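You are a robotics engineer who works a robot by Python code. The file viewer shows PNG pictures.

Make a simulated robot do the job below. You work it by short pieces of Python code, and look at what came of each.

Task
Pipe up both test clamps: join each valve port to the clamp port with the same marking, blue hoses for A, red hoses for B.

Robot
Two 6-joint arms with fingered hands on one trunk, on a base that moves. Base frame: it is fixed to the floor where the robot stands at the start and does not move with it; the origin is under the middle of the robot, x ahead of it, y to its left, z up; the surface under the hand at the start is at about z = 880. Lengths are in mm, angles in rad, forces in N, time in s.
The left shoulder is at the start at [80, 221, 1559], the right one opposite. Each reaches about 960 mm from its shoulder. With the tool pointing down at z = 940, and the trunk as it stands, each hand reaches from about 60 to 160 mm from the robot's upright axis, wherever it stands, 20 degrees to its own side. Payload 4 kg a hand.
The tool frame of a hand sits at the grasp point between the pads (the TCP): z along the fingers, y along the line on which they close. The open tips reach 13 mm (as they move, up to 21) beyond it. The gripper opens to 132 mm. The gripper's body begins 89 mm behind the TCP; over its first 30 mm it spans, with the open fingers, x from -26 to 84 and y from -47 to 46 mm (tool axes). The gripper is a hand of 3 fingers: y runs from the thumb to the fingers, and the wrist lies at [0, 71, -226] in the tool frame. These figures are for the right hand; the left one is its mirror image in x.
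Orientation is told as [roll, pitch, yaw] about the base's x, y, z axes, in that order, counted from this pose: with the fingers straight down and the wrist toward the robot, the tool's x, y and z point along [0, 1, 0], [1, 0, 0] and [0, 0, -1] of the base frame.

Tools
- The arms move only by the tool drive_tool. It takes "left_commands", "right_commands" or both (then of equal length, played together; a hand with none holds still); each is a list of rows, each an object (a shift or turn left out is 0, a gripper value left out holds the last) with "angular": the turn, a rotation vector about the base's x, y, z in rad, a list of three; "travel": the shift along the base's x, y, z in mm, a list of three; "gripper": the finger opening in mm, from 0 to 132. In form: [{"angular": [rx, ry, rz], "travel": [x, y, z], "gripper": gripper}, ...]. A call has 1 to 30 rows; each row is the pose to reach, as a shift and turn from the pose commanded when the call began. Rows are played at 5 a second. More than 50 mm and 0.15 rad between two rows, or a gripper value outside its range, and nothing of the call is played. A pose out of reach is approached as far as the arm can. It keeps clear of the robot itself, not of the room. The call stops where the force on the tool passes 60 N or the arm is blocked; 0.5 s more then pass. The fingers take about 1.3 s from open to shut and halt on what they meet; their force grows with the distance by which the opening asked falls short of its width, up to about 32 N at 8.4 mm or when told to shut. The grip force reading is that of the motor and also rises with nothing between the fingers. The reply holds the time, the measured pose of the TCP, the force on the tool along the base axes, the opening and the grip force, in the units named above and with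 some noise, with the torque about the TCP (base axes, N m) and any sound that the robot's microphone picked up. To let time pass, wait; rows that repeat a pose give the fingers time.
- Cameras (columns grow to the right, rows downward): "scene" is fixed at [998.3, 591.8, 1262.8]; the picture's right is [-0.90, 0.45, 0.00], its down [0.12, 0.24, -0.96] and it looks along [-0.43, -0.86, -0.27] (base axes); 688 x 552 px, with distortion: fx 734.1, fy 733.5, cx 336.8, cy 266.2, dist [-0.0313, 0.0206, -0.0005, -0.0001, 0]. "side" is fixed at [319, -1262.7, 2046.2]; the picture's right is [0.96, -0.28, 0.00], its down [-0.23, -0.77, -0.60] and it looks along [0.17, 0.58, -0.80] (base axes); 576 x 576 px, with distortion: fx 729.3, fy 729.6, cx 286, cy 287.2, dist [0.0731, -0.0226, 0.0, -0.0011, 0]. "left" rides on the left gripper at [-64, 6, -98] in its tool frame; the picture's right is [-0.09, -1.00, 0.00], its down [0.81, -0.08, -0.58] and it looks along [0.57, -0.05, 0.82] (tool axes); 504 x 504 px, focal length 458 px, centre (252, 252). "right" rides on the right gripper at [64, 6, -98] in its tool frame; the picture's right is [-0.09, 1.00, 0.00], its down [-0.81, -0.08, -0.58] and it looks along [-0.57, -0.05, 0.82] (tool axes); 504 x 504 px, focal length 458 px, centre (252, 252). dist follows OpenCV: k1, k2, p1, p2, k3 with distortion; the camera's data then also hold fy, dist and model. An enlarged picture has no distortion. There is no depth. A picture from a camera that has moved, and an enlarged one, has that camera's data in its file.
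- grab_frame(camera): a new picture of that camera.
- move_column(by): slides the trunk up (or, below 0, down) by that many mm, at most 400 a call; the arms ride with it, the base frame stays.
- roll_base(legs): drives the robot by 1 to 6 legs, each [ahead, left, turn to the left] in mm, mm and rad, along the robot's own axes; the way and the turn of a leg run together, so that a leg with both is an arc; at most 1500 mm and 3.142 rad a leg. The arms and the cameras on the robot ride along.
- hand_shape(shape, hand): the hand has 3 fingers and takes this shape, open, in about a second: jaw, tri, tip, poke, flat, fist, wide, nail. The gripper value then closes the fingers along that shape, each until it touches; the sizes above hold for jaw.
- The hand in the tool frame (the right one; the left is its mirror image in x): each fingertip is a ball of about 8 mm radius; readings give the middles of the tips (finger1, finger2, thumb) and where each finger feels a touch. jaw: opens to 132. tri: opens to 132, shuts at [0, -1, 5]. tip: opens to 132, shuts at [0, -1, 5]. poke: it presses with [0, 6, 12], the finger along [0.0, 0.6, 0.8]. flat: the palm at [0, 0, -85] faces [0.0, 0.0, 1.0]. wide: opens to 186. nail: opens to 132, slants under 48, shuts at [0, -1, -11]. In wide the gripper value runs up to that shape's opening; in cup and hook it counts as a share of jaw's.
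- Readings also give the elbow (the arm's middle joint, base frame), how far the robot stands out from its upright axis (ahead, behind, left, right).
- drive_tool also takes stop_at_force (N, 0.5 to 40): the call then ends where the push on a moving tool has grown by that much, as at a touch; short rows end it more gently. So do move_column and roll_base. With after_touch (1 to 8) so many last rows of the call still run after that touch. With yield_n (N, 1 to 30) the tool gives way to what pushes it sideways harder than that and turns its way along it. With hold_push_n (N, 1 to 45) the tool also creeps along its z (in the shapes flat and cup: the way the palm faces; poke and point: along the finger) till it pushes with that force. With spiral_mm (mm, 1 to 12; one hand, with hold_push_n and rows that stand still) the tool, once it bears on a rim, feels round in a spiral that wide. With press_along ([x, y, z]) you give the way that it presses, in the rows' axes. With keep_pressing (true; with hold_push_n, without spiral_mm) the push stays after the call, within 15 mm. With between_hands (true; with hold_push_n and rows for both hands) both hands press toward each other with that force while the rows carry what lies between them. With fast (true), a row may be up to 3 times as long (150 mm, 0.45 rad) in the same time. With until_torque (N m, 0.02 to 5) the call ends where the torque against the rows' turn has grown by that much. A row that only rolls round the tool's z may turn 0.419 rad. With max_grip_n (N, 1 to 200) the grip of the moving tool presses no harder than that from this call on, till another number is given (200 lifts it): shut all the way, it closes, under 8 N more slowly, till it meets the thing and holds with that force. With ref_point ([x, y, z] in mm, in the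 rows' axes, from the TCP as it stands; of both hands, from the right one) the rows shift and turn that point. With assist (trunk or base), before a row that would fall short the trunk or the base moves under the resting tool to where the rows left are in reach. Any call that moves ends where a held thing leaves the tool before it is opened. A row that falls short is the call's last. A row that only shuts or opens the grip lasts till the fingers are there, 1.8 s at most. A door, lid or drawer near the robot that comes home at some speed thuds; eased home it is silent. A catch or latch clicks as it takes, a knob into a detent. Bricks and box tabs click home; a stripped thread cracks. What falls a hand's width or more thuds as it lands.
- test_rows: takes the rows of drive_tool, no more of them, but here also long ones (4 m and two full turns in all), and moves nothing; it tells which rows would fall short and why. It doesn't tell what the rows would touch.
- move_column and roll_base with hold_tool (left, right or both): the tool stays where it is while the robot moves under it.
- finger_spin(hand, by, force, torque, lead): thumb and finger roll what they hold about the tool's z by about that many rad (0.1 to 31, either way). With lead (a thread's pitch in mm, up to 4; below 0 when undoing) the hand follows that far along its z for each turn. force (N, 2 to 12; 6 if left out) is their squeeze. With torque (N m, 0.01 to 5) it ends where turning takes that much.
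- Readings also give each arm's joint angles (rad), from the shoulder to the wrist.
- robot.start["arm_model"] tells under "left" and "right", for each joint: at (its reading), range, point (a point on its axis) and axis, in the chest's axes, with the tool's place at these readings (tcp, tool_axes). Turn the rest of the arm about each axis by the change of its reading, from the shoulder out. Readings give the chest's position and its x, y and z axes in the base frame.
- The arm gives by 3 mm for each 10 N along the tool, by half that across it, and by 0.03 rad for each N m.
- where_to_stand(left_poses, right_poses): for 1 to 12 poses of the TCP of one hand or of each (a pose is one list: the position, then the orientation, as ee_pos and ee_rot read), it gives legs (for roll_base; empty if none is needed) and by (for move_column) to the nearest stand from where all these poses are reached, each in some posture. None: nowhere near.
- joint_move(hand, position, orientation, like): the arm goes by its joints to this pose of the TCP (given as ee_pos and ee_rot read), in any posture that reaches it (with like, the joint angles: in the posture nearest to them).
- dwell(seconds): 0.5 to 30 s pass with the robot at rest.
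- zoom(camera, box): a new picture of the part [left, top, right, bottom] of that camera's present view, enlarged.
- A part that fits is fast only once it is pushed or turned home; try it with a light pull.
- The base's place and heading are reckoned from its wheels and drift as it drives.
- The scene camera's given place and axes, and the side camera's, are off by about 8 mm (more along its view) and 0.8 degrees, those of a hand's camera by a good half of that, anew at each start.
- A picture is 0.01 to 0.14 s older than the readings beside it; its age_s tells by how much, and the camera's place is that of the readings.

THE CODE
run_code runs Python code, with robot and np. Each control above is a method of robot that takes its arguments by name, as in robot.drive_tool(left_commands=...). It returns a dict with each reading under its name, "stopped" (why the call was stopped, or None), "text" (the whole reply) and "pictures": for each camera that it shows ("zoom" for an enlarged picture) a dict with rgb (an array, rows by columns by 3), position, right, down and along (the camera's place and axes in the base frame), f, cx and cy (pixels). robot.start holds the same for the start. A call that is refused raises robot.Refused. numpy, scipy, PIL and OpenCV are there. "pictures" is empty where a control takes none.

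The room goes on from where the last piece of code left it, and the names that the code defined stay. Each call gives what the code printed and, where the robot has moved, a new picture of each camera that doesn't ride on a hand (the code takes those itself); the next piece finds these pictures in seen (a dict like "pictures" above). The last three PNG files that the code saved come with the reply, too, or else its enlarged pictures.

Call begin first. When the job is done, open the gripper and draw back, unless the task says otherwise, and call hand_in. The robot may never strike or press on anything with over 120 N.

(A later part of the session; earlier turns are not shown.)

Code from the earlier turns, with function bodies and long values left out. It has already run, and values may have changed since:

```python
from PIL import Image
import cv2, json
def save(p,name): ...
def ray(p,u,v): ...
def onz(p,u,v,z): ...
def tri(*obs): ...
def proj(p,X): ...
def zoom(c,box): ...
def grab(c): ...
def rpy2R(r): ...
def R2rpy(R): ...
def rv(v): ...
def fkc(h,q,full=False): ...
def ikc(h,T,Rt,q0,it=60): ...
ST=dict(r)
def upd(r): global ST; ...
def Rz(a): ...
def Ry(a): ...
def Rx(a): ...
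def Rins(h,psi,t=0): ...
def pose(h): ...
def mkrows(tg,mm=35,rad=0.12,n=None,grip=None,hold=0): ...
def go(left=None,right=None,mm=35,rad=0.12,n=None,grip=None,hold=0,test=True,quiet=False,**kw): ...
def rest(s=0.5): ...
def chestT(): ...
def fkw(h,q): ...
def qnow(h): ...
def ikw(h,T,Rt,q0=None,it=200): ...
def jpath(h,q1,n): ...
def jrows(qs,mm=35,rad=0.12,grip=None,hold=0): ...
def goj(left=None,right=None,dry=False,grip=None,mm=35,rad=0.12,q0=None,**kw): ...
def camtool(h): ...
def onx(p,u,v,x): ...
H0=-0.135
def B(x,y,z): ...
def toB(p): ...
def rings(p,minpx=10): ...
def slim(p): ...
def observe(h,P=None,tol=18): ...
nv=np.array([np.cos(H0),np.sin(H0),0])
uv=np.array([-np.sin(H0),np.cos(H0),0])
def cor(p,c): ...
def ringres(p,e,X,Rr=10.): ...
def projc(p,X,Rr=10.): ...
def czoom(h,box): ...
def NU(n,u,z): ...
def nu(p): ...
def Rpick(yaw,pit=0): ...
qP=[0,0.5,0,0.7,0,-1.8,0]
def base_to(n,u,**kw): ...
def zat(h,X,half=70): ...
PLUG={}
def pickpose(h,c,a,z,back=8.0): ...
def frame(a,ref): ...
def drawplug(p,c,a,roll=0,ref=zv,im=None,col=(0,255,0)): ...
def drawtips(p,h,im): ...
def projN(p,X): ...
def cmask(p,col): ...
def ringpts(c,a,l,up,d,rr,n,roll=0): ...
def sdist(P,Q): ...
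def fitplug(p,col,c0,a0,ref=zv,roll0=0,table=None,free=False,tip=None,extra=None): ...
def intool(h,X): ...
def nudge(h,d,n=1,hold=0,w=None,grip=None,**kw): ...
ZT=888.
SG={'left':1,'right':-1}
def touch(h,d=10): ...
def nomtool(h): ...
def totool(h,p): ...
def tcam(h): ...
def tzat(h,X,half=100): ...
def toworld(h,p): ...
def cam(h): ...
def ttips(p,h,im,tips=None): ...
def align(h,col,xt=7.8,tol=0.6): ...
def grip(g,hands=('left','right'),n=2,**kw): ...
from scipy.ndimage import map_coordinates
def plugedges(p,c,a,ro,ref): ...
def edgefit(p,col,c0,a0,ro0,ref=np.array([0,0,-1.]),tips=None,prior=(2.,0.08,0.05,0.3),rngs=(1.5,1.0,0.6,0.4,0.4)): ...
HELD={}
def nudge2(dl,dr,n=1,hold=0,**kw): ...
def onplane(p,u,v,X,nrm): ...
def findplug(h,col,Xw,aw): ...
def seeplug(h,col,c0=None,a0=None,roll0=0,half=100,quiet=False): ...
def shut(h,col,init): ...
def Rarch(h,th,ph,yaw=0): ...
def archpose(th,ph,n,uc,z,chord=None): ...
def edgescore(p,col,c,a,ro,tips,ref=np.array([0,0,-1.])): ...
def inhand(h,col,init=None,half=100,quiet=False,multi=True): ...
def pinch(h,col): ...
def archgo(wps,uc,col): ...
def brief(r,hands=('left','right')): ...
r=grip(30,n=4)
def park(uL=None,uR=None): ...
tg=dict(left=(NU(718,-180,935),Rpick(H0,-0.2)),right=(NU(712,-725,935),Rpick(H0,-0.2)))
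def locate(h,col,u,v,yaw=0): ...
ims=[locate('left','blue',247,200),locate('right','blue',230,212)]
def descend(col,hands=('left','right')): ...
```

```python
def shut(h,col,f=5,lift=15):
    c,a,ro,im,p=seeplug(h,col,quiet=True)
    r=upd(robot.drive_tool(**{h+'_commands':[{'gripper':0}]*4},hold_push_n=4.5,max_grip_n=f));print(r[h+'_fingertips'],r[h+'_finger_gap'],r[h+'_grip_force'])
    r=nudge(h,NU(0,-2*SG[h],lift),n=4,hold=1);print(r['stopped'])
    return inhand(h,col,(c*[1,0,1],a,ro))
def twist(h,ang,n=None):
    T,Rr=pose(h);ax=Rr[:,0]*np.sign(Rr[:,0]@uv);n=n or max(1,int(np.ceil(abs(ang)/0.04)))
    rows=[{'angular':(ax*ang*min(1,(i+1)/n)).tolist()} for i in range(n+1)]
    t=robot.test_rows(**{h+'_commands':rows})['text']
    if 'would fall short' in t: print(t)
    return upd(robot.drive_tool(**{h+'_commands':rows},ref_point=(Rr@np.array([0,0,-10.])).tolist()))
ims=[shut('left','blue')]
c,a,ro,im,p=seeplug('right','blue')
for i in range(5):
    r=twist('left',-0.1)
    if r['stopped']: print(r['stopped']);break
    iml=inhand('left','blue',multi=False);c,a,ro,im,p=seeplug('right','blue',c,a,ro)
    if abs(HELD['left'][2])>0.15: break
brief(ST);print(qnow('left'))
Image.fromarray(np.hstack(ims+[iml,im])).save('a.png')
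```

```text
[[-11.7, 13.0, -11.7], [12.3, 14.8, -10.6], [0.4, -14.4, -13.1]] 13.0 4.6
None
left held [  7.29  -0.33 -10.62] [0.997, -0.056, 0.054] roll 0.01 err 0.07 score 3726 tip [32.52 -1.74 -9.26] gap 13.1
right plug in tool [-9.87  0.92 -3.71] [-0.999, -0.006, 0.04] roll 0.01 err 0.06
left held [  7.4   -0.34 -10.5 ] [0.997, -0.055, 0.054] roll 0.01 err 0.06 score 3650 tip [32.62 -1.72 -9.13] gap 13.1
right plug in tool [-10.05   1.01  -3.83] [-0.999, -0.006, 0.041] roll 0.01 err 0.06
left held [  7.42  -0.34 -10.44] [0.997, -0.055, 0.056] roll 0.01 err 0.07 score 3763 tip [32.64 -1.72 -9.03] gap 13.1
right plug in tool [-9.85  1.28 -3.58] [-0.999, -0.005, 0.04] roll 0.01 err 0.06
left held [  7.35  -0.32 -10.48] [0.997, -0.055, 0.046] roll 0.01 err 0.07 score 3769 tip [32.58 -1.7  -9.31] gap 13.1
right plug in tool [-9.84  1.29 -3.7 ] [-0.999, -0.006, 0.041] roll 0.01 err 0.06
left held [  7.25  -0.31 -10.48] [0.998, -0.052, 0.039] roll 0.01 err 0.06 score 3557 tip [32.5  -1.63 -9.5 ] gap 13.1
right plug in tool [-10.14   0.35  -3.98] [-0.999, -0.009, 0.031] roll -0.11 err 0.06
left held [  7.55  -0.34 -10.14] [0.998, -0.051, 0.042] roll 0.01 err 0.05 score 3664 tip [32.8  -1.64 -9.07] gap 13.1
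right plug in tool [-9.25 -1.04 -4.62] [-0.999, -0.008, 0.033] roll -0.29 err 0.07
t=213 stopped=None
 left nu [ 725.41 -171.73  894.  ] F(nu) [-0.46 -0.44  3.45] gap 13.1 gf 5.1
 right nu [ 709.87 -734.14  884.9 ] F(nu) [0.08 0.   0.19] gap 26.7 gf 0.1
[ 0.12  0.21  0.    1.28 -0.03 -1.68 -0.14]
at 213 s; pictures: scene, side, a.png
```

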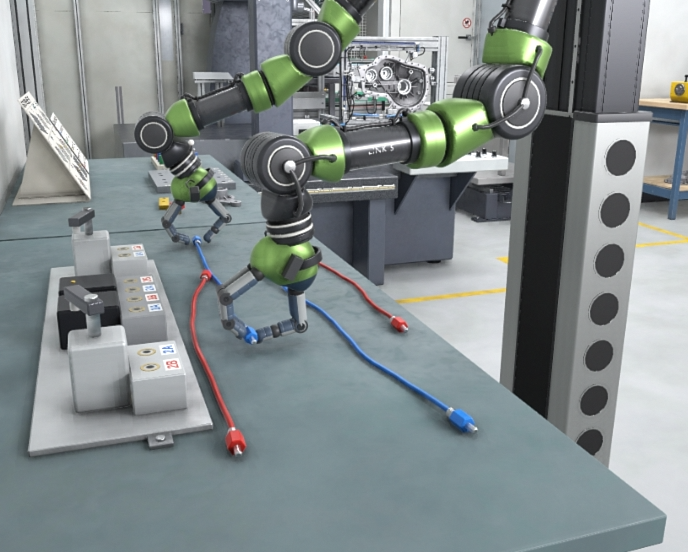

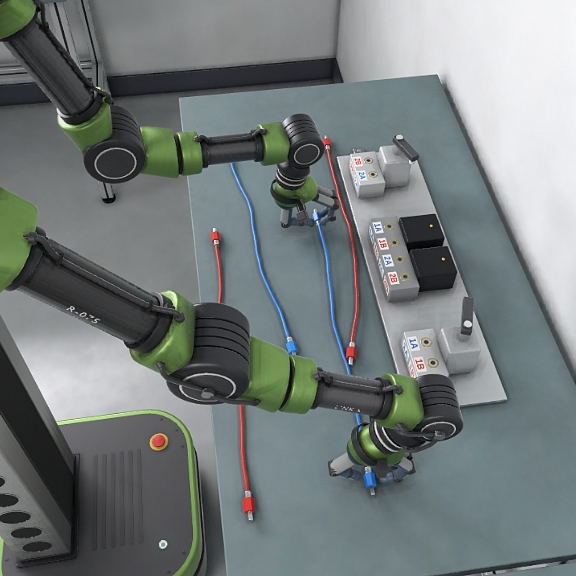

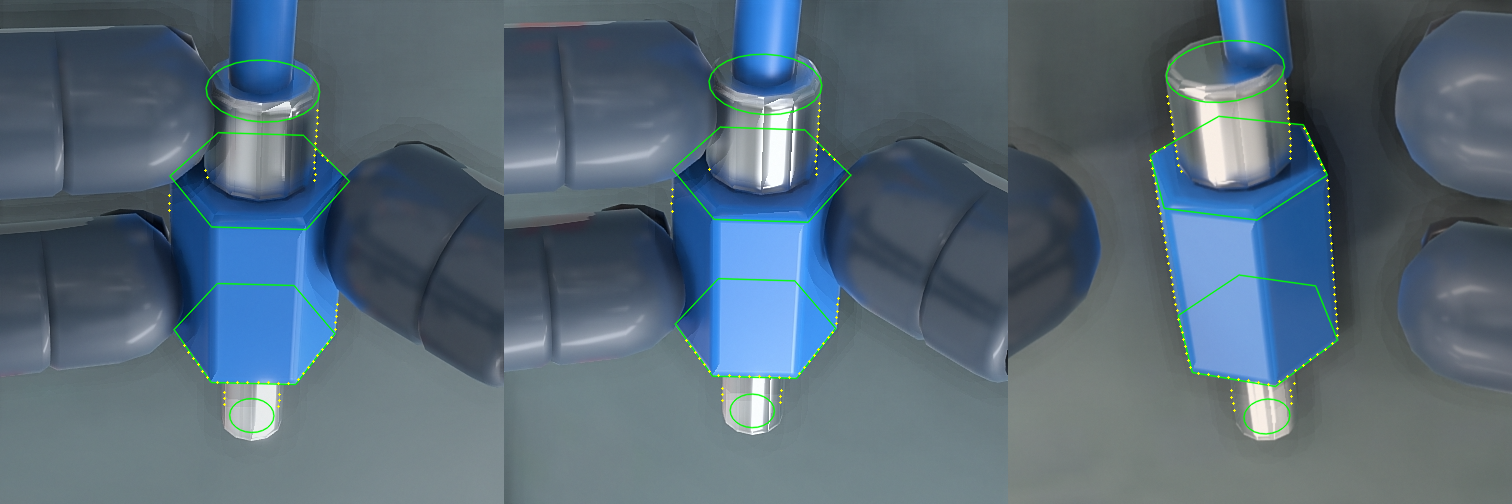

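```python
r=nudge('left',[0,0,10],n=3,hold=1);brief(r,('left',))
c,a,ro,im,p=seeplug('right','blue',c,a,ro)
for i in range(6):
    err=-0.524-ro
    if abs(err)<0.06: break
    r=twist('left',float(np.clip(err*0.45,-0.07,0.07)))
    if r['stopped']: print(r['stopped']);break
    c,a,ro,im,p=seeplug('right','blue',c,a,ro)
iml=inhand('left','blue',multi=False);brief(ST)
Image.fromarray(np.hstack([iml,im,grab('right')['rgb']])).save('a.png')
```

```text
t=214 stopped=None
 left nu [ 726.94 -172.53  902.1 ] F(nu) [1.06 0.35 0.1 ] gap 13.1 gf 4.4
right plug in tool [-8.88  2.39 -3.64] [-0.999, 0.01, 0.042] roll 0.01 err 0.06
right plug in tool [-8.75  2.3  -3.7 ] [-0.999, 0.01, 0.04] roll 0.01 err 0.06
right plug in tool [-8.81  2.42 -3.57] [-0.999, 0.01, 0.041] roll 0.01 err 0.06
right plug in tool [-8.78  2.34 -3.72] [-0.999, 0.012, 0.042] roll 0.01 err 0.05
right plug in tool [-8.6   2.5  -3.53] [-0.999, 0.011, 0.043] roll 0.02 err 0.06
right plug in tool [-8.78  2.56 -3.4 ] [-0.999, 0.013, 0.041] roll 0.01 err 0.06
right plug in tool [-8.4   2.73 -3.48] [-0.999, 0.015, 0.044] roll 0.01 err 0.06
left held [ 7.48 -0.45 -9.73] [0.998, -0.066, 0.024] roll 0.06 err 0.06 score 3995 tip [32.72 -2.11 -9.13] gap 12.2
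t=219 stopped=None
 left nu [ 728.87 -172.67  906.7 ] F(nu) [-0.46 -0.44  3.45] gap 12.2 gf 5.0
 right nu [ 709.56 -734.08  885.1 ] F(nu) [0.08 0.   0.19] gap 26.7 gf 0.0
at 219 s; pictures: scene, side, a.png
```

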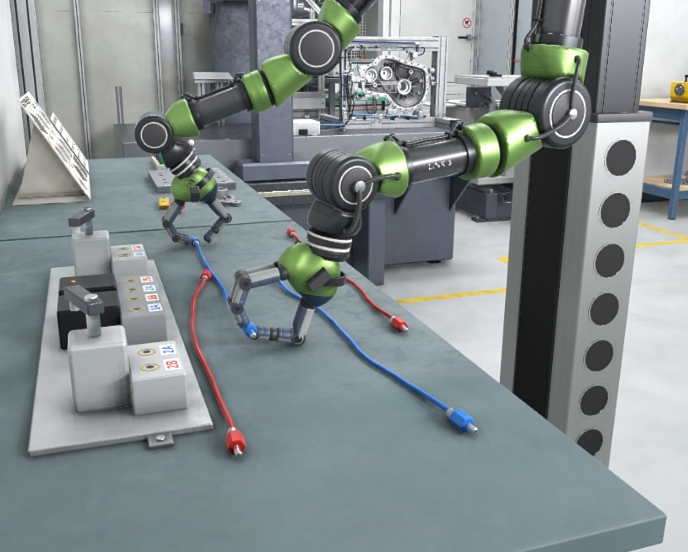

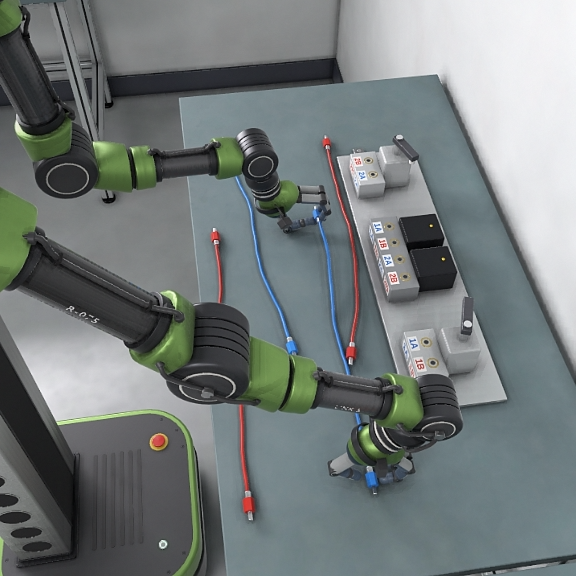

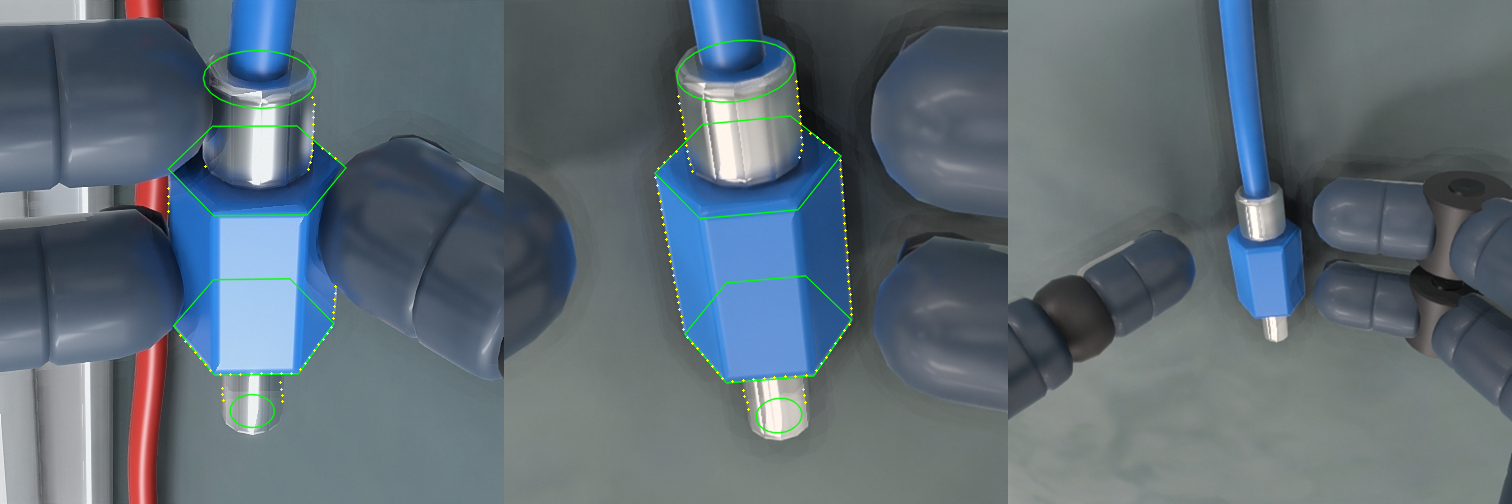

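```python
def upd(r):
    global ST
    ST={k:v for k,v in ST.items() if 'mean force' not in k and 'touch' not in k};ST.update(r);return r
print(ST['left_contact_force'],R2rpy(Rz(-H0)@pose('left')[1]))
r=nudge('left',[0,0,14],n=4,hold=2);brief(r,('left',))
c,a,ro,im,p=seeplug('right','blue',c,a,ro)
T,Rr=pose('right');nudge('right',Rr@np.array([c[0]+8.3,c[1]+2.5,0]),n=2,hold=1);touch('right',10)
c,a,ro,im,p=seeplug('right','blue')
for i in range(14):
    r=twist('left',0.1 if i<2 else 0.04)
    if r['stopped']: print(r['stopped']);break
    c,a,ro,im,p=seeplug('right','blue',c,a,ro)
    if abs(ro)>0.25:break
iml=inhand('left','blue',multi=False);brief(ST);print(R2rpy(Rz(-H0)@pose('left')[1]))
Image.fromarray(np.hstack([iml,im])).save('a.png')
```

```text
[-0.6, 1.1, 0.9] [-0.01 -0.91 -0.01]
t=220 stopped=None
 left nu [ 729.81 -171.43  921.8 ] F(nu) [-0.19 -0.19  0.  ] gap 12.2 gf 5.4
right plug in tool [-6.43  2.31 -3.53] [-0.999, 0.02, 0.039] roll 0.02 err 0.06
right touch True [610.5, -822.0, 877.6] [-0.9, 0.5, 0.6]
right plug in tool [-8.05 -2.65 -9.99] [-0.999, 0.018, 0.039] roll 0.01 err 0.06
right plug in tool [-6.88 -2.53 -9.59] [-0.999, 0.021, 0.041] roll 0.02 err 0.06
right plug in tool [-6.24 -2.53 -9.28] [-0.999, 0.023, 0.038] roll 0.01 err 0.06
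right plug in tool [-6.36 -2.48 -9.31] [-0.999, 0.022, 0.039] roll 0.01 err 0.06
right plug in tool [-6.48 -2.31 -9.32] [-0.999, 0.023, 0.042] roll 0.01 err 0.06
right plug in tool [-6.43 -2.5  -9.36] [-0.999, 0.024, 0.04] roll 0.01 err 0.06
right plug in tool [-6.34 -2.69 -9.4 ] [-0.999, 0.023, 0.04] roll 0.01 err 0.06
right plug in tool [-6.11 -2.55 -9.32] [-0.999, 0.024, 0.039] roll 0.02 err 0.06
right plug in tool [-5.89 -2.76 -9.48] [-0.999, 0.023, 0.039] roll 0.01 err 0.06
right plug in tool [-6.1  -2.66 -9.33] [-0.999, 0.023, 0.041] roll 0.01 err 0.06
right plug in tool [-6.19 -2.59 -9.37] [-0.999, 0.024, 0.041] roll 0.01 err 0.05
right plug in tool [-7.16 -2.55 -9.31] [-0.999, 0.029, 0.04] roll 0.01 err 0.06
right plug in tool [-7.05 -2.82 -9.41] [-0.999, 0.028, 0.039] roll 0.01 err 0.06
right plug in tool [-6.7  -2.85 -9.45] [-0.999, 0.027, 0.039] roll 0.01 err 0.06
right plug in tool [-6.81 -2.83 -9.46] [-0.999, 0.028, 0.038] roll 0.01 err 0.06
left held [ 7.44 -0.38 -9.39] [0.996, -0.079, -0.033] roll 0.06 err 0.05 score 3465 tip [ 32.65  -2.38 -10.22] gap 12.3
t=235 stopped=None
 left nu [ 725.71 -172.4   916.1 ] F(nu) [ 0.46 -0.44  0.6 ] gap 12.3 gf 4.8
 right nu [ 715.81 -734.04  878.9 ] F(nu) [-0.23  0.17  0.2 ] gap 27.8 gf 0.2
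[-0.   -0.24 -0.02]
at 235 s; pictures: scene, side, a.png
```

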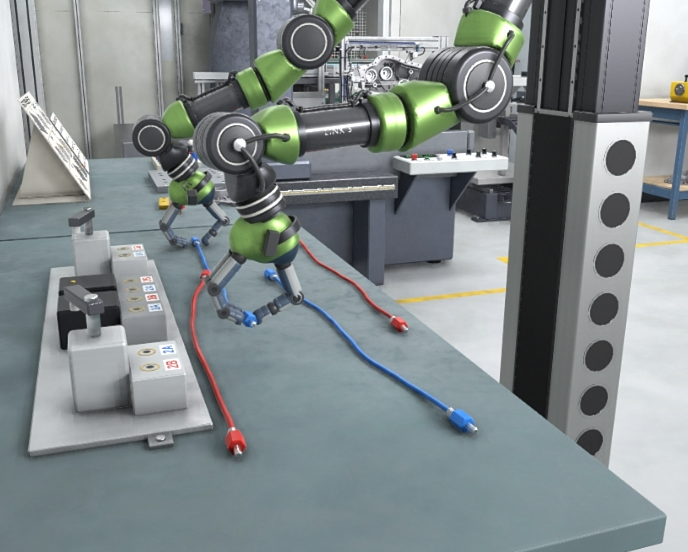

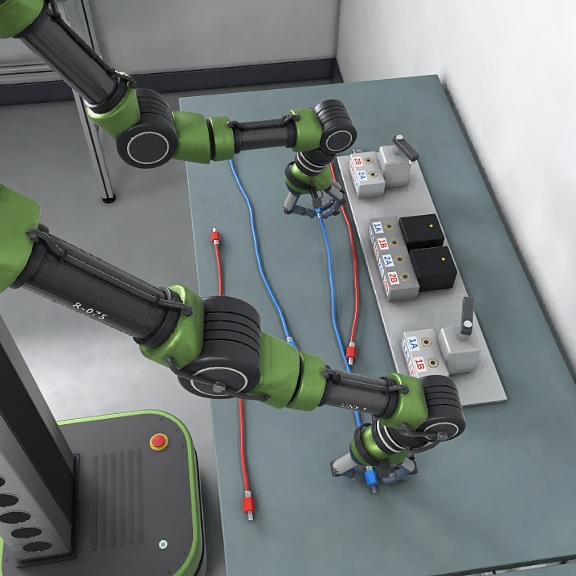

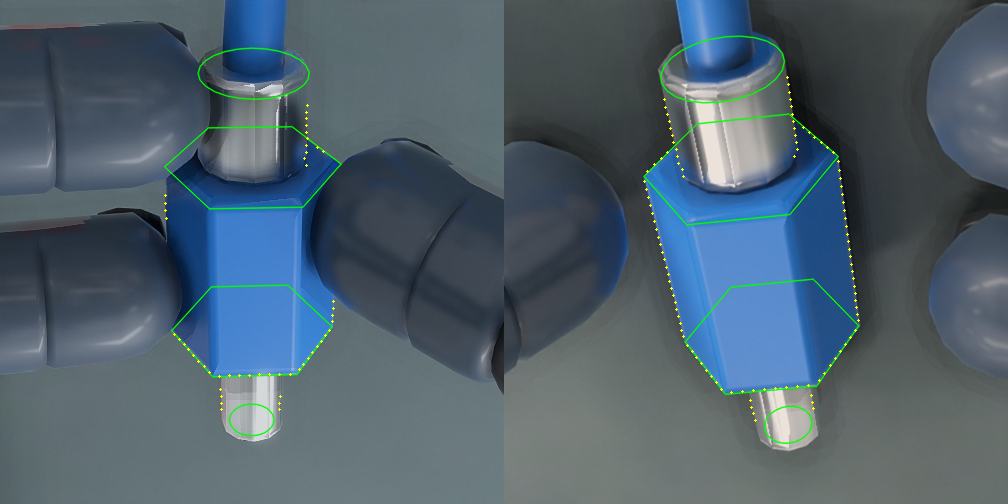

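```python
T,Rr=pose('left')
goj(left=(NU(724,-171,889),Rpick(H0,0)),mm=10,rad=0.05)
nudge('right',[0,0,3]);align('right','blue',xt=8.3);touch('right',6)
upd(robot.drive_tool(right_commands=[{}]*3,hold_push_n=4.5))
im=shut('right','blue',f=4,lift=8)
r=nudge2(NU(0,3,0),NU(0,-3,0),n=2);brief(r)
r=upd(robot.roll_base(legs=[[-55,0,0]]));brief(r)
Image.fromarray(np.hstack([im]+[inhand(h,'blue') for h in('left','right')])).save('a.png')
```

```text
t=238 stopped=None
 left nu [ 722.29 -171.04  889.5 ] F(nu) [-0.07  0.5   0.3 ] gap 12.3 gf 4.9
right plug in tool [-8.99 -3.14 -6.32] [-0.999, 0.033, 0.04] roll 0.02 err 0.06
right touch True [608.4, -822.6, 880.1] [-0.5, -0.6, 0.3]
[[12.0, 12.1, -10.9], [-12.8, 13.8, -10.6], [-0.1, -16.5, -12.5]] 13.3 4.3
None
right held [ -8.33  -1.17 -10.26] [-0.998, -0.039, 0.049] roll 0.01 err 0.07 score 3902 tip [-33.58  -2.16  -9.01] gap 12.6
t=245 stopped=None
 left nu [ 722.62 -168.98  888.2 ] F(nu) [-0.16 -0.32 -1.1 ] gap 12.2 gf 5.2
 right nu [ 712.62 -734.37  885.9 ] F(nu) [ 0.83 -0.19 -0.1 ] gap 11.0 gf 4.1
t=248 stopped=stopped in leg 1: the held thing left the tool; the commanded pose is now the measured one
 left nu [ 664.95 -164.2   888.1 ] F(nu) [ 0.18  0.13 -0.2 ] gap 12.1 gf 5.5
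 right nu [ 655.97 -734.09  886.8 ] F(nu) [-0.86  0.39  0.8 ] gap 7.9 gf 3.9
left held [ 7.28 -0.46 -9.1 ] [0.997, -0.08, -0.007] roll 0.06 err 0.07 score 3667 tip [32.5  -2.5  -9.27] gap 12.1
right held [-8.05  1.08 -9.91] [-0.996, 0.077, 0.054] roll 0.09 err 0.17 score 1286 tip [-33.24   3.02  -8.54] gap 7.9
at 248 s; pictures: scene, side, a.png
```

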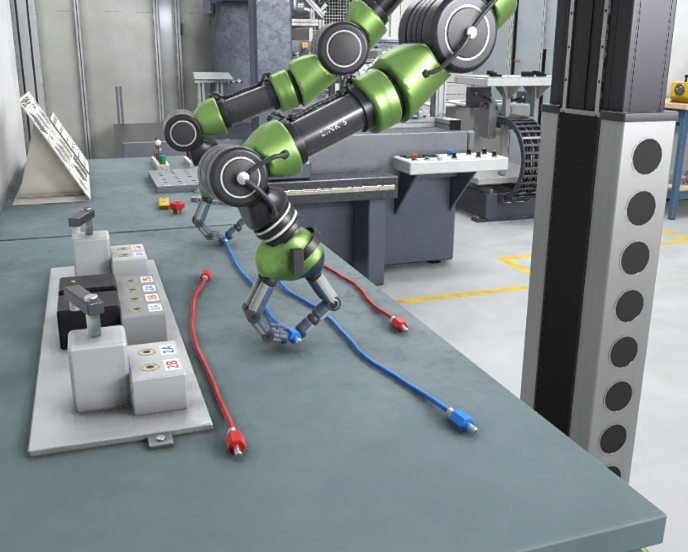

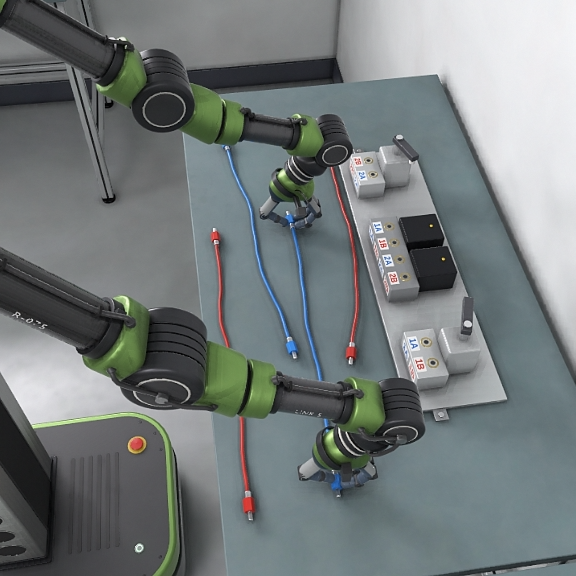

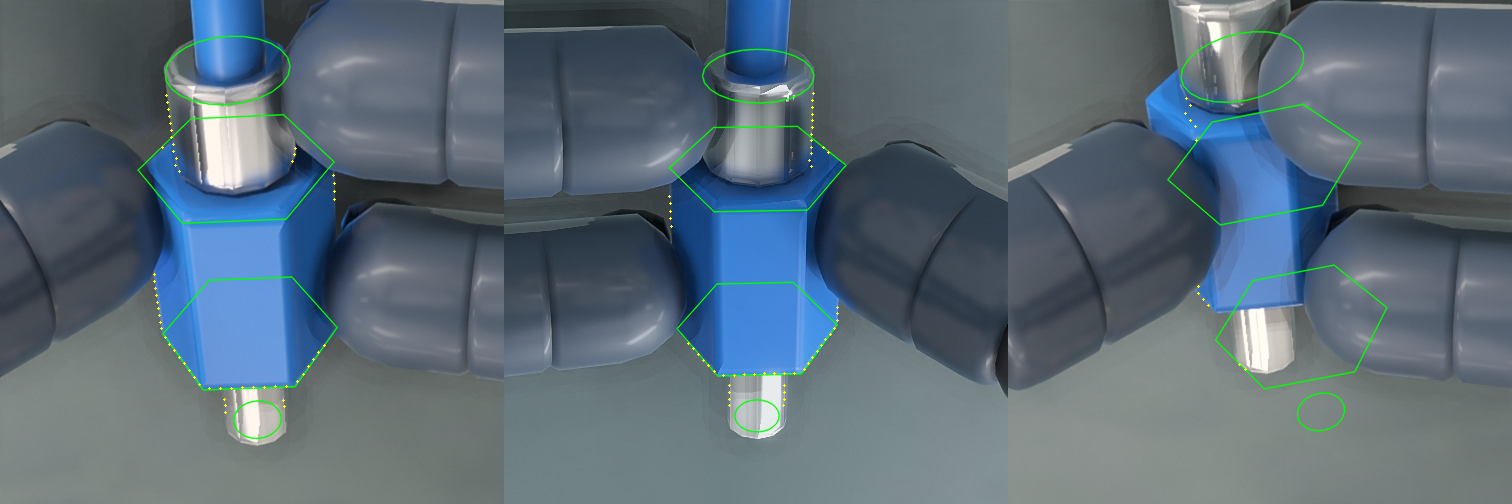

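```python
touch('left',12)
r=grip(28,n=3);HELD.clear()
def rise():
    nudge2([0,0,8],[0,0,8],n=2)
    upd(robot.move_column(by=ST['trunk travel left (down, up)'][1]-3))
rise();park()
base_to(165,-215)
goj(right=(NU(735,-485,935),Rpick(H0-0.2,-0.2)));rest()
p=cam('right');save(p,'a.png')
```

```text
left touch True [637.7, -252.7, 879.5] [-1.6, -0.2, 1.3]
t=256 stopped=None
 left nu [ 665.15 -172.35 1016.3 ] F(nu) [-0.42  0.14  0.7 ] gap 28.2 gf 0.1
 right nu [ 664.99 -730.65 1014.  ] F(nu) [-0.01  0.1   0.6 ] gap 27.9 gf 0.0
base [ 162.11 -210.5     0.  ] -0.134 None
t=260 stopped=None
 right nu [ 737.26 -483.37  934.7 ] F(nu) [-0.54  0.23 -0.6 ] gap 27.9 gf 0.1
at 261 s; pictures: scene, side, a.png
```

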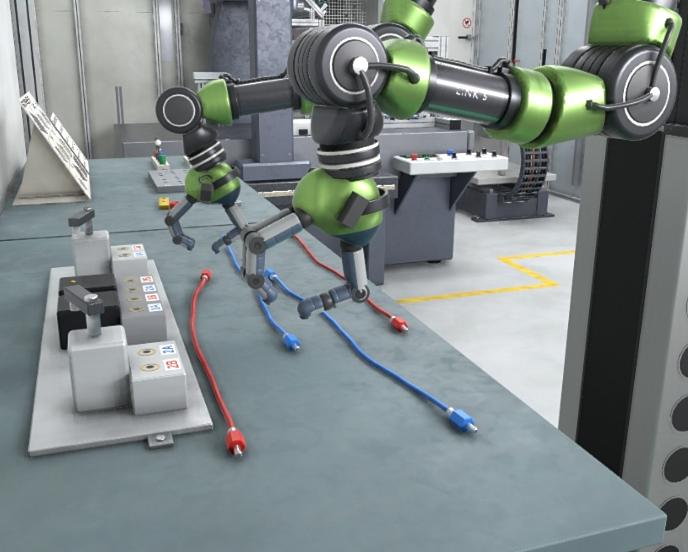

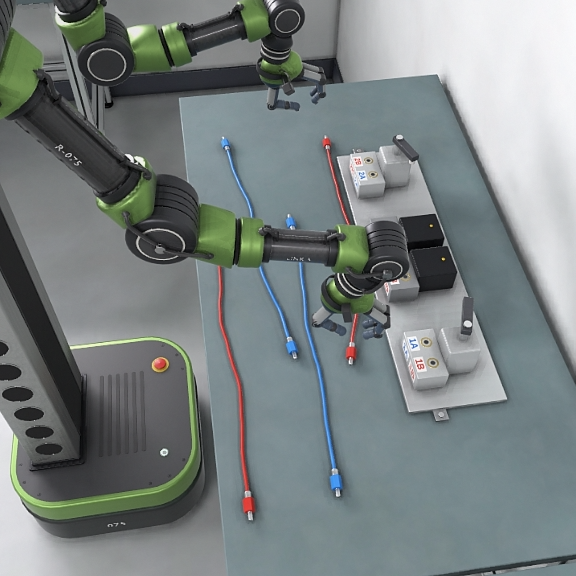

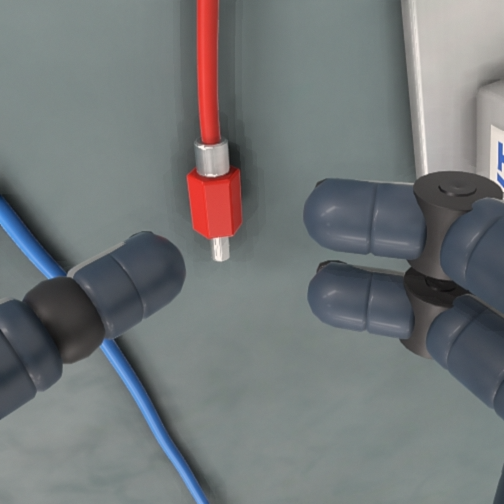

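```python
im=locate('right','red',216,205,-0.25)
goj(right=(NU(795,-440,935),Rpick(H0,-0.5)));rest()
E1=cam('right')
goj(right=(NU(750,-440,935),Rpick(H0,-0.9)));rest()
E2=cam('right')
Image.fromarray(np.hstack([E1['rgb'],E2['rgb']])).resize((1512,756)).save('a.png')
```

```text
right plug [ 730.21 -496.36  887.37] [-0.262, -0.965, -0.001] err 0.08
t=263 stopped=None
 right nu [ 792.69 -439.71  933.2 ] F(nu) [-0.07 -0.21  0.4 ] gap 27.9 gf 0.1
t=264 stopped=None
 right nu [ 750.21 -441.95  937.  ] F(nu) [ 0.22  0.63 -0.2 ] gap 27.9 gf 0.2
at 265 s; pictures: scene, side, a.png
```

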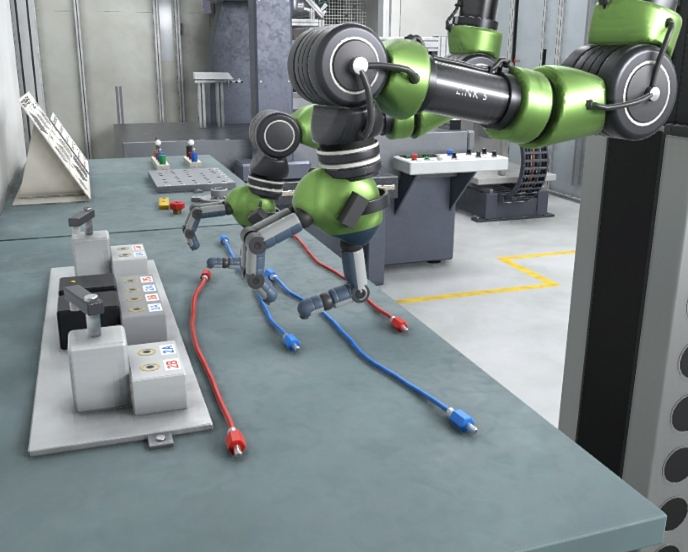

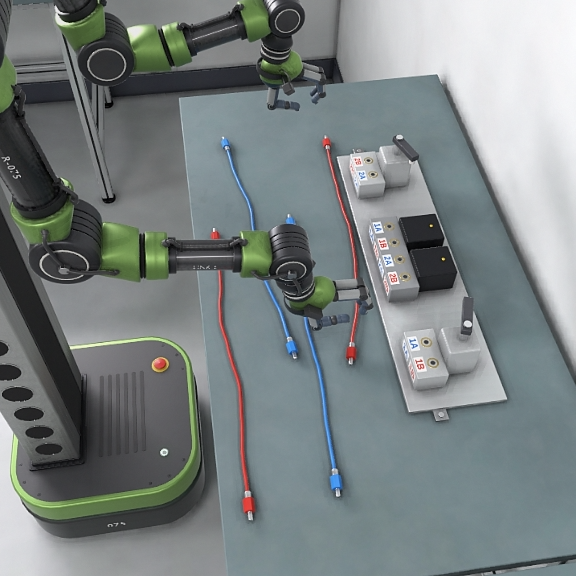

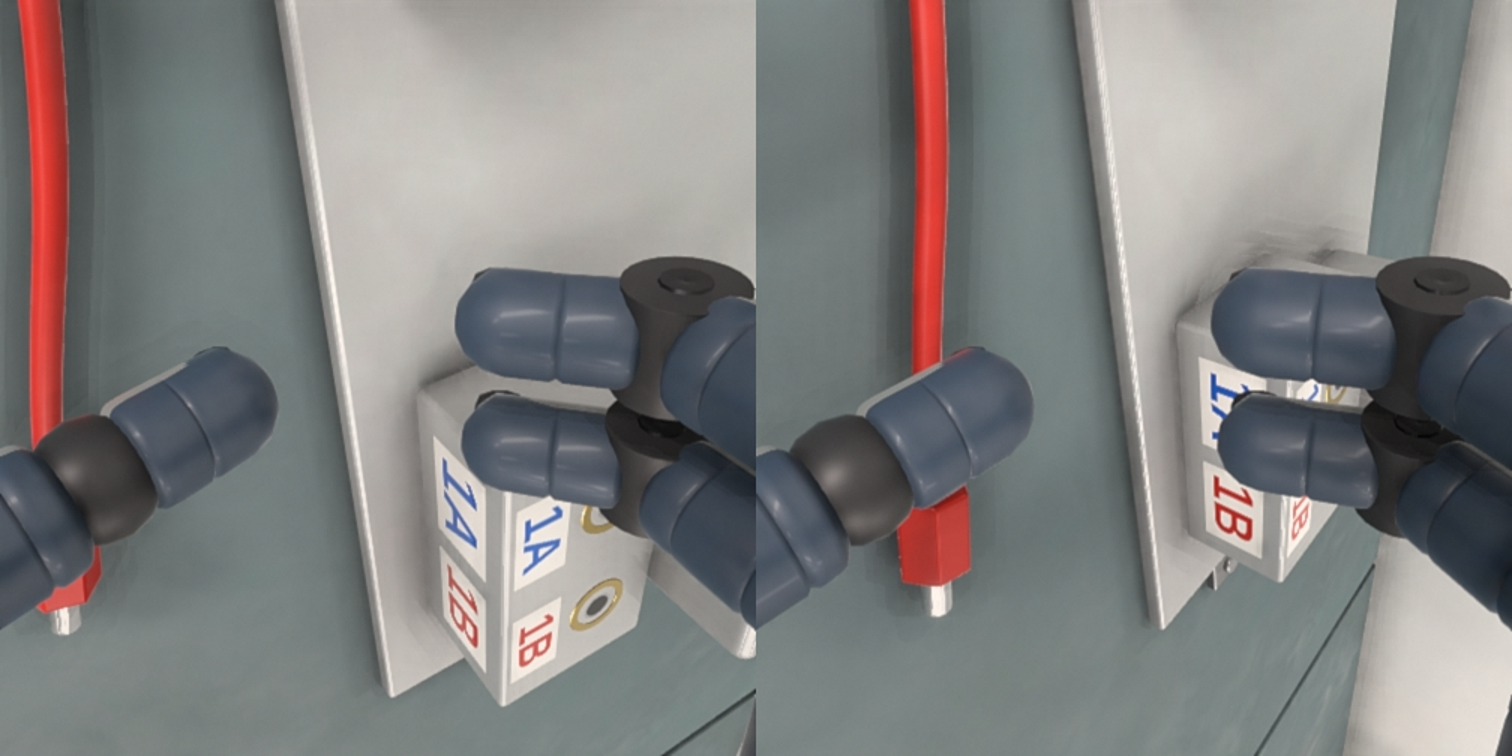

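```python
f_=lambda u,v,o=0:((u-o)/1.5,v/1.5)
for nm,E,o,bot,top in [('E1',E1,0,[(275,0),(322,330),(378,670)],[(291,0),(338,330),(388,670)]),('E2',E2,756,[(1072,0),(1107,300),(1144,600)],[(1090,0),(1123,300),(1156,600)])]:
    print(nm,'bottom',[nu(onz(E,*f_(u,v,o),880)).round(1).tolist() for u,v in bot])
    for z in (884,886,888): print('   top',z,[nu(onz(E,*f_(u,v,o),z)).round(1).tolist() for u,v in top])
print('block corner',nu(onz(E1,*f_(419,397),886)),nu(tri((E1,*f_(419,397)),(E2,*f_(1177,322,756)))[0]),nu(tri((E1,*f_(505,705)),(E2,*f_(1281,582,756)))[0]))
save(zoom('scene',[170,395,230,455]),'a.png')
z=zoom('right',[200,120,300,220]);save(z,'b.png')
```

```text
E1 bottom [[804.7, -391.0, 880.0], [803.4, -466.1, 880.0], [803.6, -620.6, 880.0]]
   top 884 [[806.5, -391.0, 884.0], [806.2, -465.1, 884.0], [806.2, -617.1, 884.0]]
   top 886 [[805.8, -390.8, 886.0], [805.5, -463.8, 886.0], [805.5, -613.7, 886.0]]
   top 888 [[805.0, -390.6, 888.0], [804.7, -462.6, 888.0], [804.7, -610.3, 888.0]]
E2 bottom [[806.3, -397.6, 880.0], [805.1, -476.2, 880.0], [804.0, -616.8, 880.0]]
   top 884 [[808.1, -397.9, 884.0], [807.7, -476.4, 884.0], [806.9, -617.0, 884.0]]
   top 886 [[805.9, -397.5, 886.0], [805.5, -474.8, 886.0], [804.7, -613.1, 886.0]]
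   top 888 [[803.8, -397.2, 888.0], [803.4, -473.2, 888.0], [802.6, -609.2, 888.0]]
block corner [ 826.93 -494.15  886.  ] [ 824.68 -490.7   890.31] [ 827.63 -593.53  928.84]
at 265 s; pictures: a.png, b.png
```

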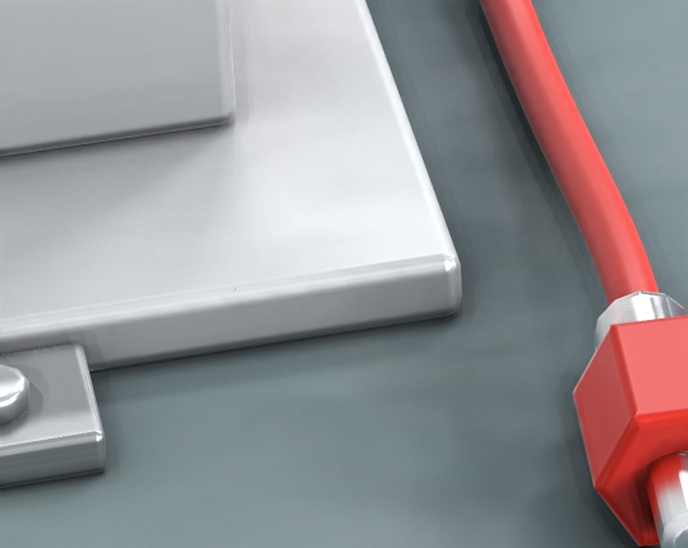

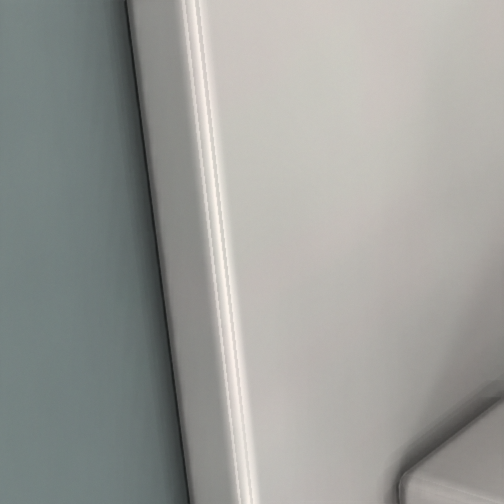

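```python
def plateedge(h,n0=804.5,offs=(32,38,44,50,56)):
    p=cam(h);T,Rr=pose(h);u0=nu(T)[1];im=cv2.GaussianBlur(p['rgb'],(0,0),0.7).astype(float);out=[]
    ns=np.arange(n0-14,n0+10,0.2)
    for du in offs:
        q=projN(p,[NU(n,u0+SG[h]*du,880) for n in ns])
        pr=np.array([map_coordinates(im[...,ch],[q[:,1],q[:,0]],order=1,mode='nearest') for ch in range(3)])
        s=(pr[0]/(pr[1]+1));lo,hi=np.median(s[:15]),np.median(s[-15:])
        k=np.argmax(s>(lo+hi)/2);out.append(ns[k])
    return float(np.median(out)),np.round(out,1),p
print(plateedge('right',offs=(-30,-20,-10,0))[:2])
goj(right=(NU(735,-485,935),Rpick(H0-0.2,-0.2)))
im=findplug('right','red',*PLUG['right'])
descend('red',('right',))
im=pinch('right','red')
Image.fromarray(im).save('a.png')
```

```text
(805.5000000000034, array([805.5, 805.5, 805.5, 805.7]))
t=267 stopped=None
 right nu [ 735.93 -482.44  931.2 ] F(nu) [ 0.21  1.44 -0.7 ] gap 27.9 gf 0.1
right plug [ 727.19 -496.65  886.84] [-0.26, -0.966, -0.002] err 0.08
t=268 stopped=None
 right nu [ 732.32 -490.8   922.3 ] F(nu) [-0.27  0.47  0.3 ] gap 27.4 gf 0.0
right plug in tool [-6.53 -1.11  3.88] [-0.998, -0.004, 0.063] roll 0.00 err 0.06
right plug in tool [-7.66  1.49 -4.29] [-0.998, -0.001, 0.059] roll 0.00 err 0.05
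right touch True [660.2, -581.1, 879.2] [0.1, 0.3, -0.2]
right plug in tool [ -9.48   0.31 -11.16] [-0.999, -0.002, 0.051] roll -0.00 err 0.05
[[12.2, 14.2, -11.0], [-11.5, 15.0, -10.3], [0.1, -14.9, -13.0]] 13.6 5.0
None
right held [ -9.29  -0.64 -10.76] [-0.994, -0.088, 0.057] roll -0.03 err 0.06 score 4196 tip [-34.45  -2.87  -9.32] gap 13.3
at 279 s; pictures: scene, side, a.png
```

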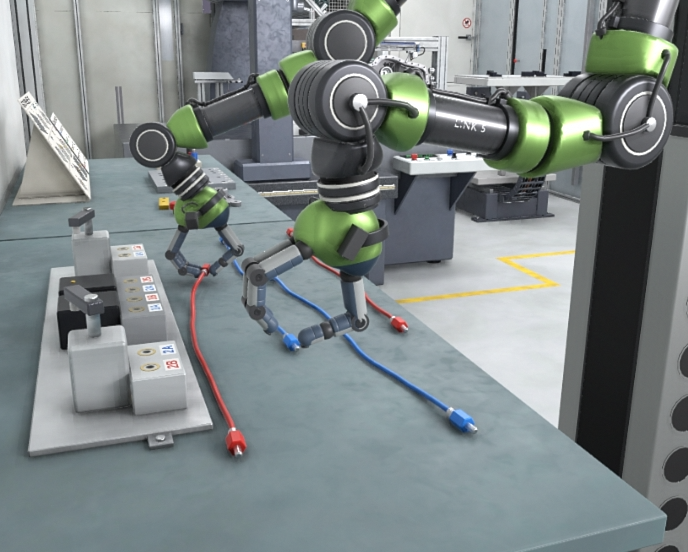

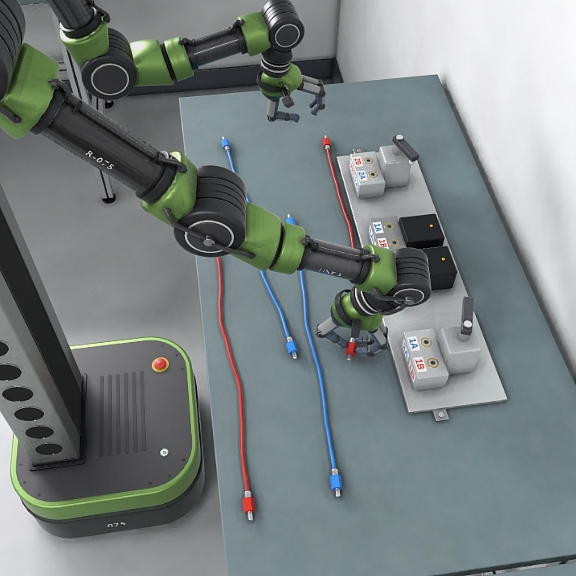

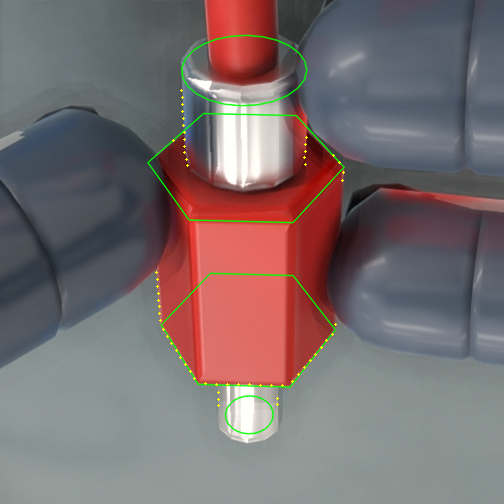

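```python
def edgepose(h,n,u,z,beta=0.26):
    c,a,ro=HELD[h]
    Rr=Rpick(H0,-beta);aw=Rr@a;yaw=np.arctan2(np.dot(aw,nv),abs(np.dot(aw,uv)))*SG[h]
    Rr=Rz(yaw)@Rr
    return NU(n,u,z)-Rr@c,Rr
h='right'
for w in [(765,-452,901,0.15),(810.5,-452,901,0.26),(810.5,-452,893,0.26)]: print(ikw(h,*edgepose(h,*w))[:2])
print(ST['chest position'])
```

```text
(array([ 0.01,  0.59,  0.  ,  0.68, -0.05, -1.82, -0.09]), np.float64(0.16527291824130974))
(array([ 0.02,  0.73,  0.  ,  0.43, -0.04, -1.6 , -0.08]), np.float64(0.04891653736044862))
(array([ 0.02,  0.83,  0.  ,  0.21, -0.04, -1.48, -0.07]), np.float64(0.3520676532006109))
[137.5, -233.2, 1552.5]
at 279 s; pictures: none, as the robot has not moved
```

```python
def ok(r):
    if r['stopped']: raise RuntimeError(r['stopped'])
    return r
ok(goj(right=edgepose(h,765,-452,901,0.15),mm=10,rad=0.05))
ok(upd(robot.move_column(by=-15,hold_tool='right')));brief(ST)
ok(goj(right=edgepose(h,810,-452,901,0.26),mm=10,rad=0.05))
def edgerel(h,col):
    im=inhand(h,col,multi=False);ne,al,p=plateedge(h);T,Rr=pose(h);c=nu(T+Rr@HELD[h][0]);print('edge',ne,al,'plug',c,'e=%.1f'%(c[0]-ne),'axis',np.round(nu(Rr@HELD[h][1]),3).tolist())
    return c[0]-ne,np.hstack([im,p['rgb']])
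e,im=edgerel(h,'red');Image.fromarray(im).save('a.png')
```

```text
t=281 stopped=None
 right nu [ 766.03 -441.82  890.6 ] F(nu) [-1.12 -0.66 -0.2 ] gap 13.3 gf 5.1
t=282 stopped=None
 left nu [734.38  61.7  972.6 ] F(nu) [ 0.37  0.25 -0.4 ] gap 28.2 gf 0.1
 right nu [ 766.36 -441.98  889.9 ] F(nu) [-0.51 -0.68  0.7 ] gap 13.3 gf 5.2
t=284 stopped=None
 right nu [ 811.31 -443.04  892.6 ] F(nu) [-0.51  0.03 -0.2 ] gap 13.3 gf 4.7
right held [ -9.45  -0.64 -10.68] [-0.996, -0.084, 0.016] roll -0.11 err 0.06 score 4059 tip [-34.66  -2.77 -10.27] gap 13.3
edge 804.3000000000031 [802.7 802.7 804.3 807.9 804.7] plug [ 808.7  -452.65  902.82] e=4.4 axis [0.002, -1.0, -0.03]
at 284 s; pictures: scene, side, a.png
```

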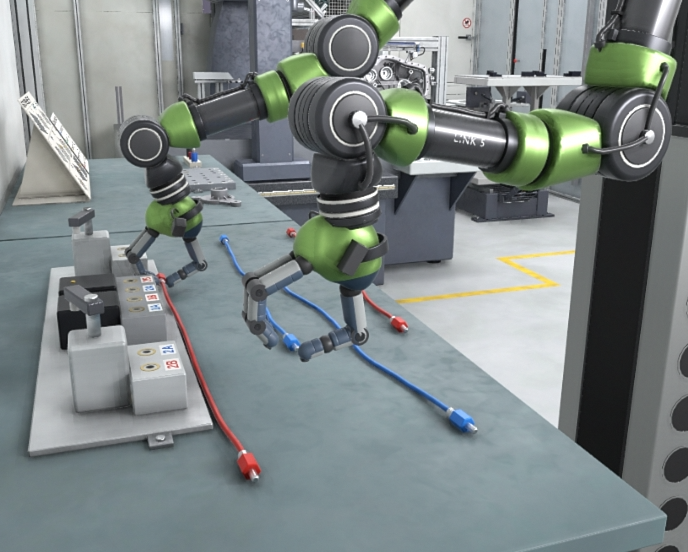

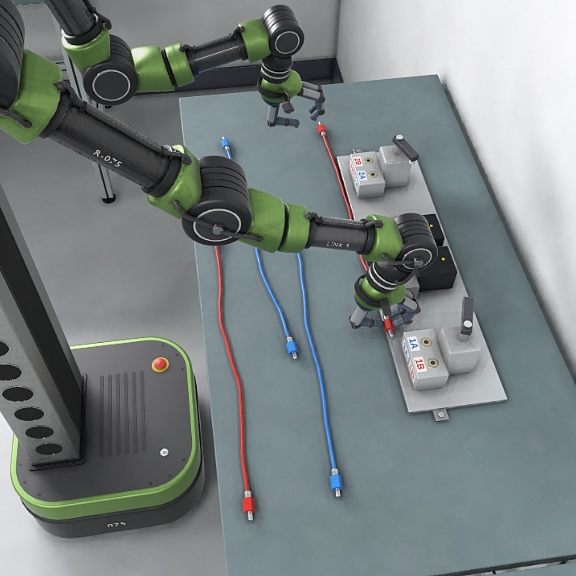

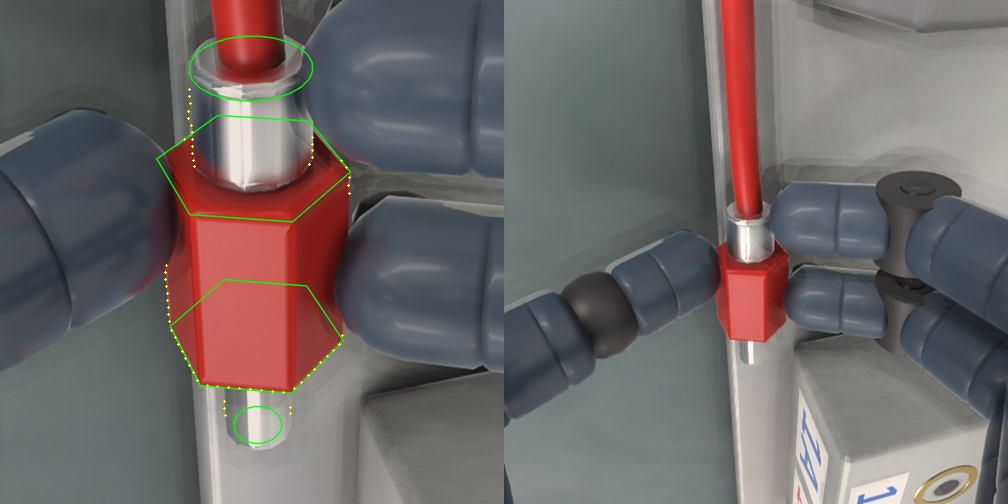

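```python
r=nudge(h,NU(0.7,0,-12),n=10,stop_at_force=2);brief(r,(h,));print(r.get('right_touch'))
ims=[inhand(h,'red')]
for f in (4,8):
    r=upd(robot.drive_tool(right_commands=[{}]*5,hold_push_n=f,press_along=[0,0,-1]));brief(r,(h,));print(r.get('right_touch'),r['right_fingertips'])
    c,a,ro=HELD[h]
    ims.append(inhand(h,'red',(c+[0,0,-1.0],a,ro+0.1)))
Image.fromarray(np.hstack(ims)).save('a.png')
save(zoom('side',[345,290,415,360]),'b.png')
```

```text
t=285 stopped=stopped in row 6 (right hand): the force on the tool changed by as much as was asked; the commanded pose now lies on the row's line, as far along as the tool got
 right nu [ 811.39 -443.63  886.7 ] F(nu) [-0.2  -0.03  1.4 ] gap 13.4 gf 5.3
[[11.8, 7.3, -10.8], [-11.9, 8.4, -10.5], [-0.9, -9.3, -9.7]]
right held [ -9.66  -0.62 -10.85] [-0.997, -0.083, 0.006] roll -0.12 err 0.06 score 4143 tip [-34.87  -2.72 -10.69] gap 13.4
t=286 stopped=None
 right nu [ 812.9  -442.82  887.2 ] F(nu) [-1.04 -0.15  3.14] gap 13.4 gf 5.5
[[11.9, 6.7, -10.7], [-11.1, 8.4, -12.2], [-0.5, -8.5, -9.9]] [[12.0, 13.3, -11.3], [-11.7, 14.9, -11.7], [-0.7, -15.2, -12.8]]
right held [ -9.51  -0.55 -11.45] [-0.996, -0.085, 0.011] roll -0.10 err 0.06 score 4456 tip [-34.72  -2.7  -11.16] gap 13.4
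t=288 stopped=None
 right nu [ 813.48 -441.93  882.6 ] F(nu) [-1.   -0.16  3.54] gap 13.0 gf 5.4
[[12.3, 6.0, -13.8], [-9.3, 8.8, -6.0], [-0.2, -6.3, -12.5]] [[12.2, 12.1, -12.3], [-12.5, 14.2, -11.6], [-0.2, -14.3, -12.5]]
right held [ -8.09   0.14 -16.87] [-0.995, -0.067, 0.068] roll -0.44 err 0.07 score 4157 tip [-33.27  -1.57 -15.16] gap 13.0
at 288 s; pictures: scene, side, a.png, b.png
```

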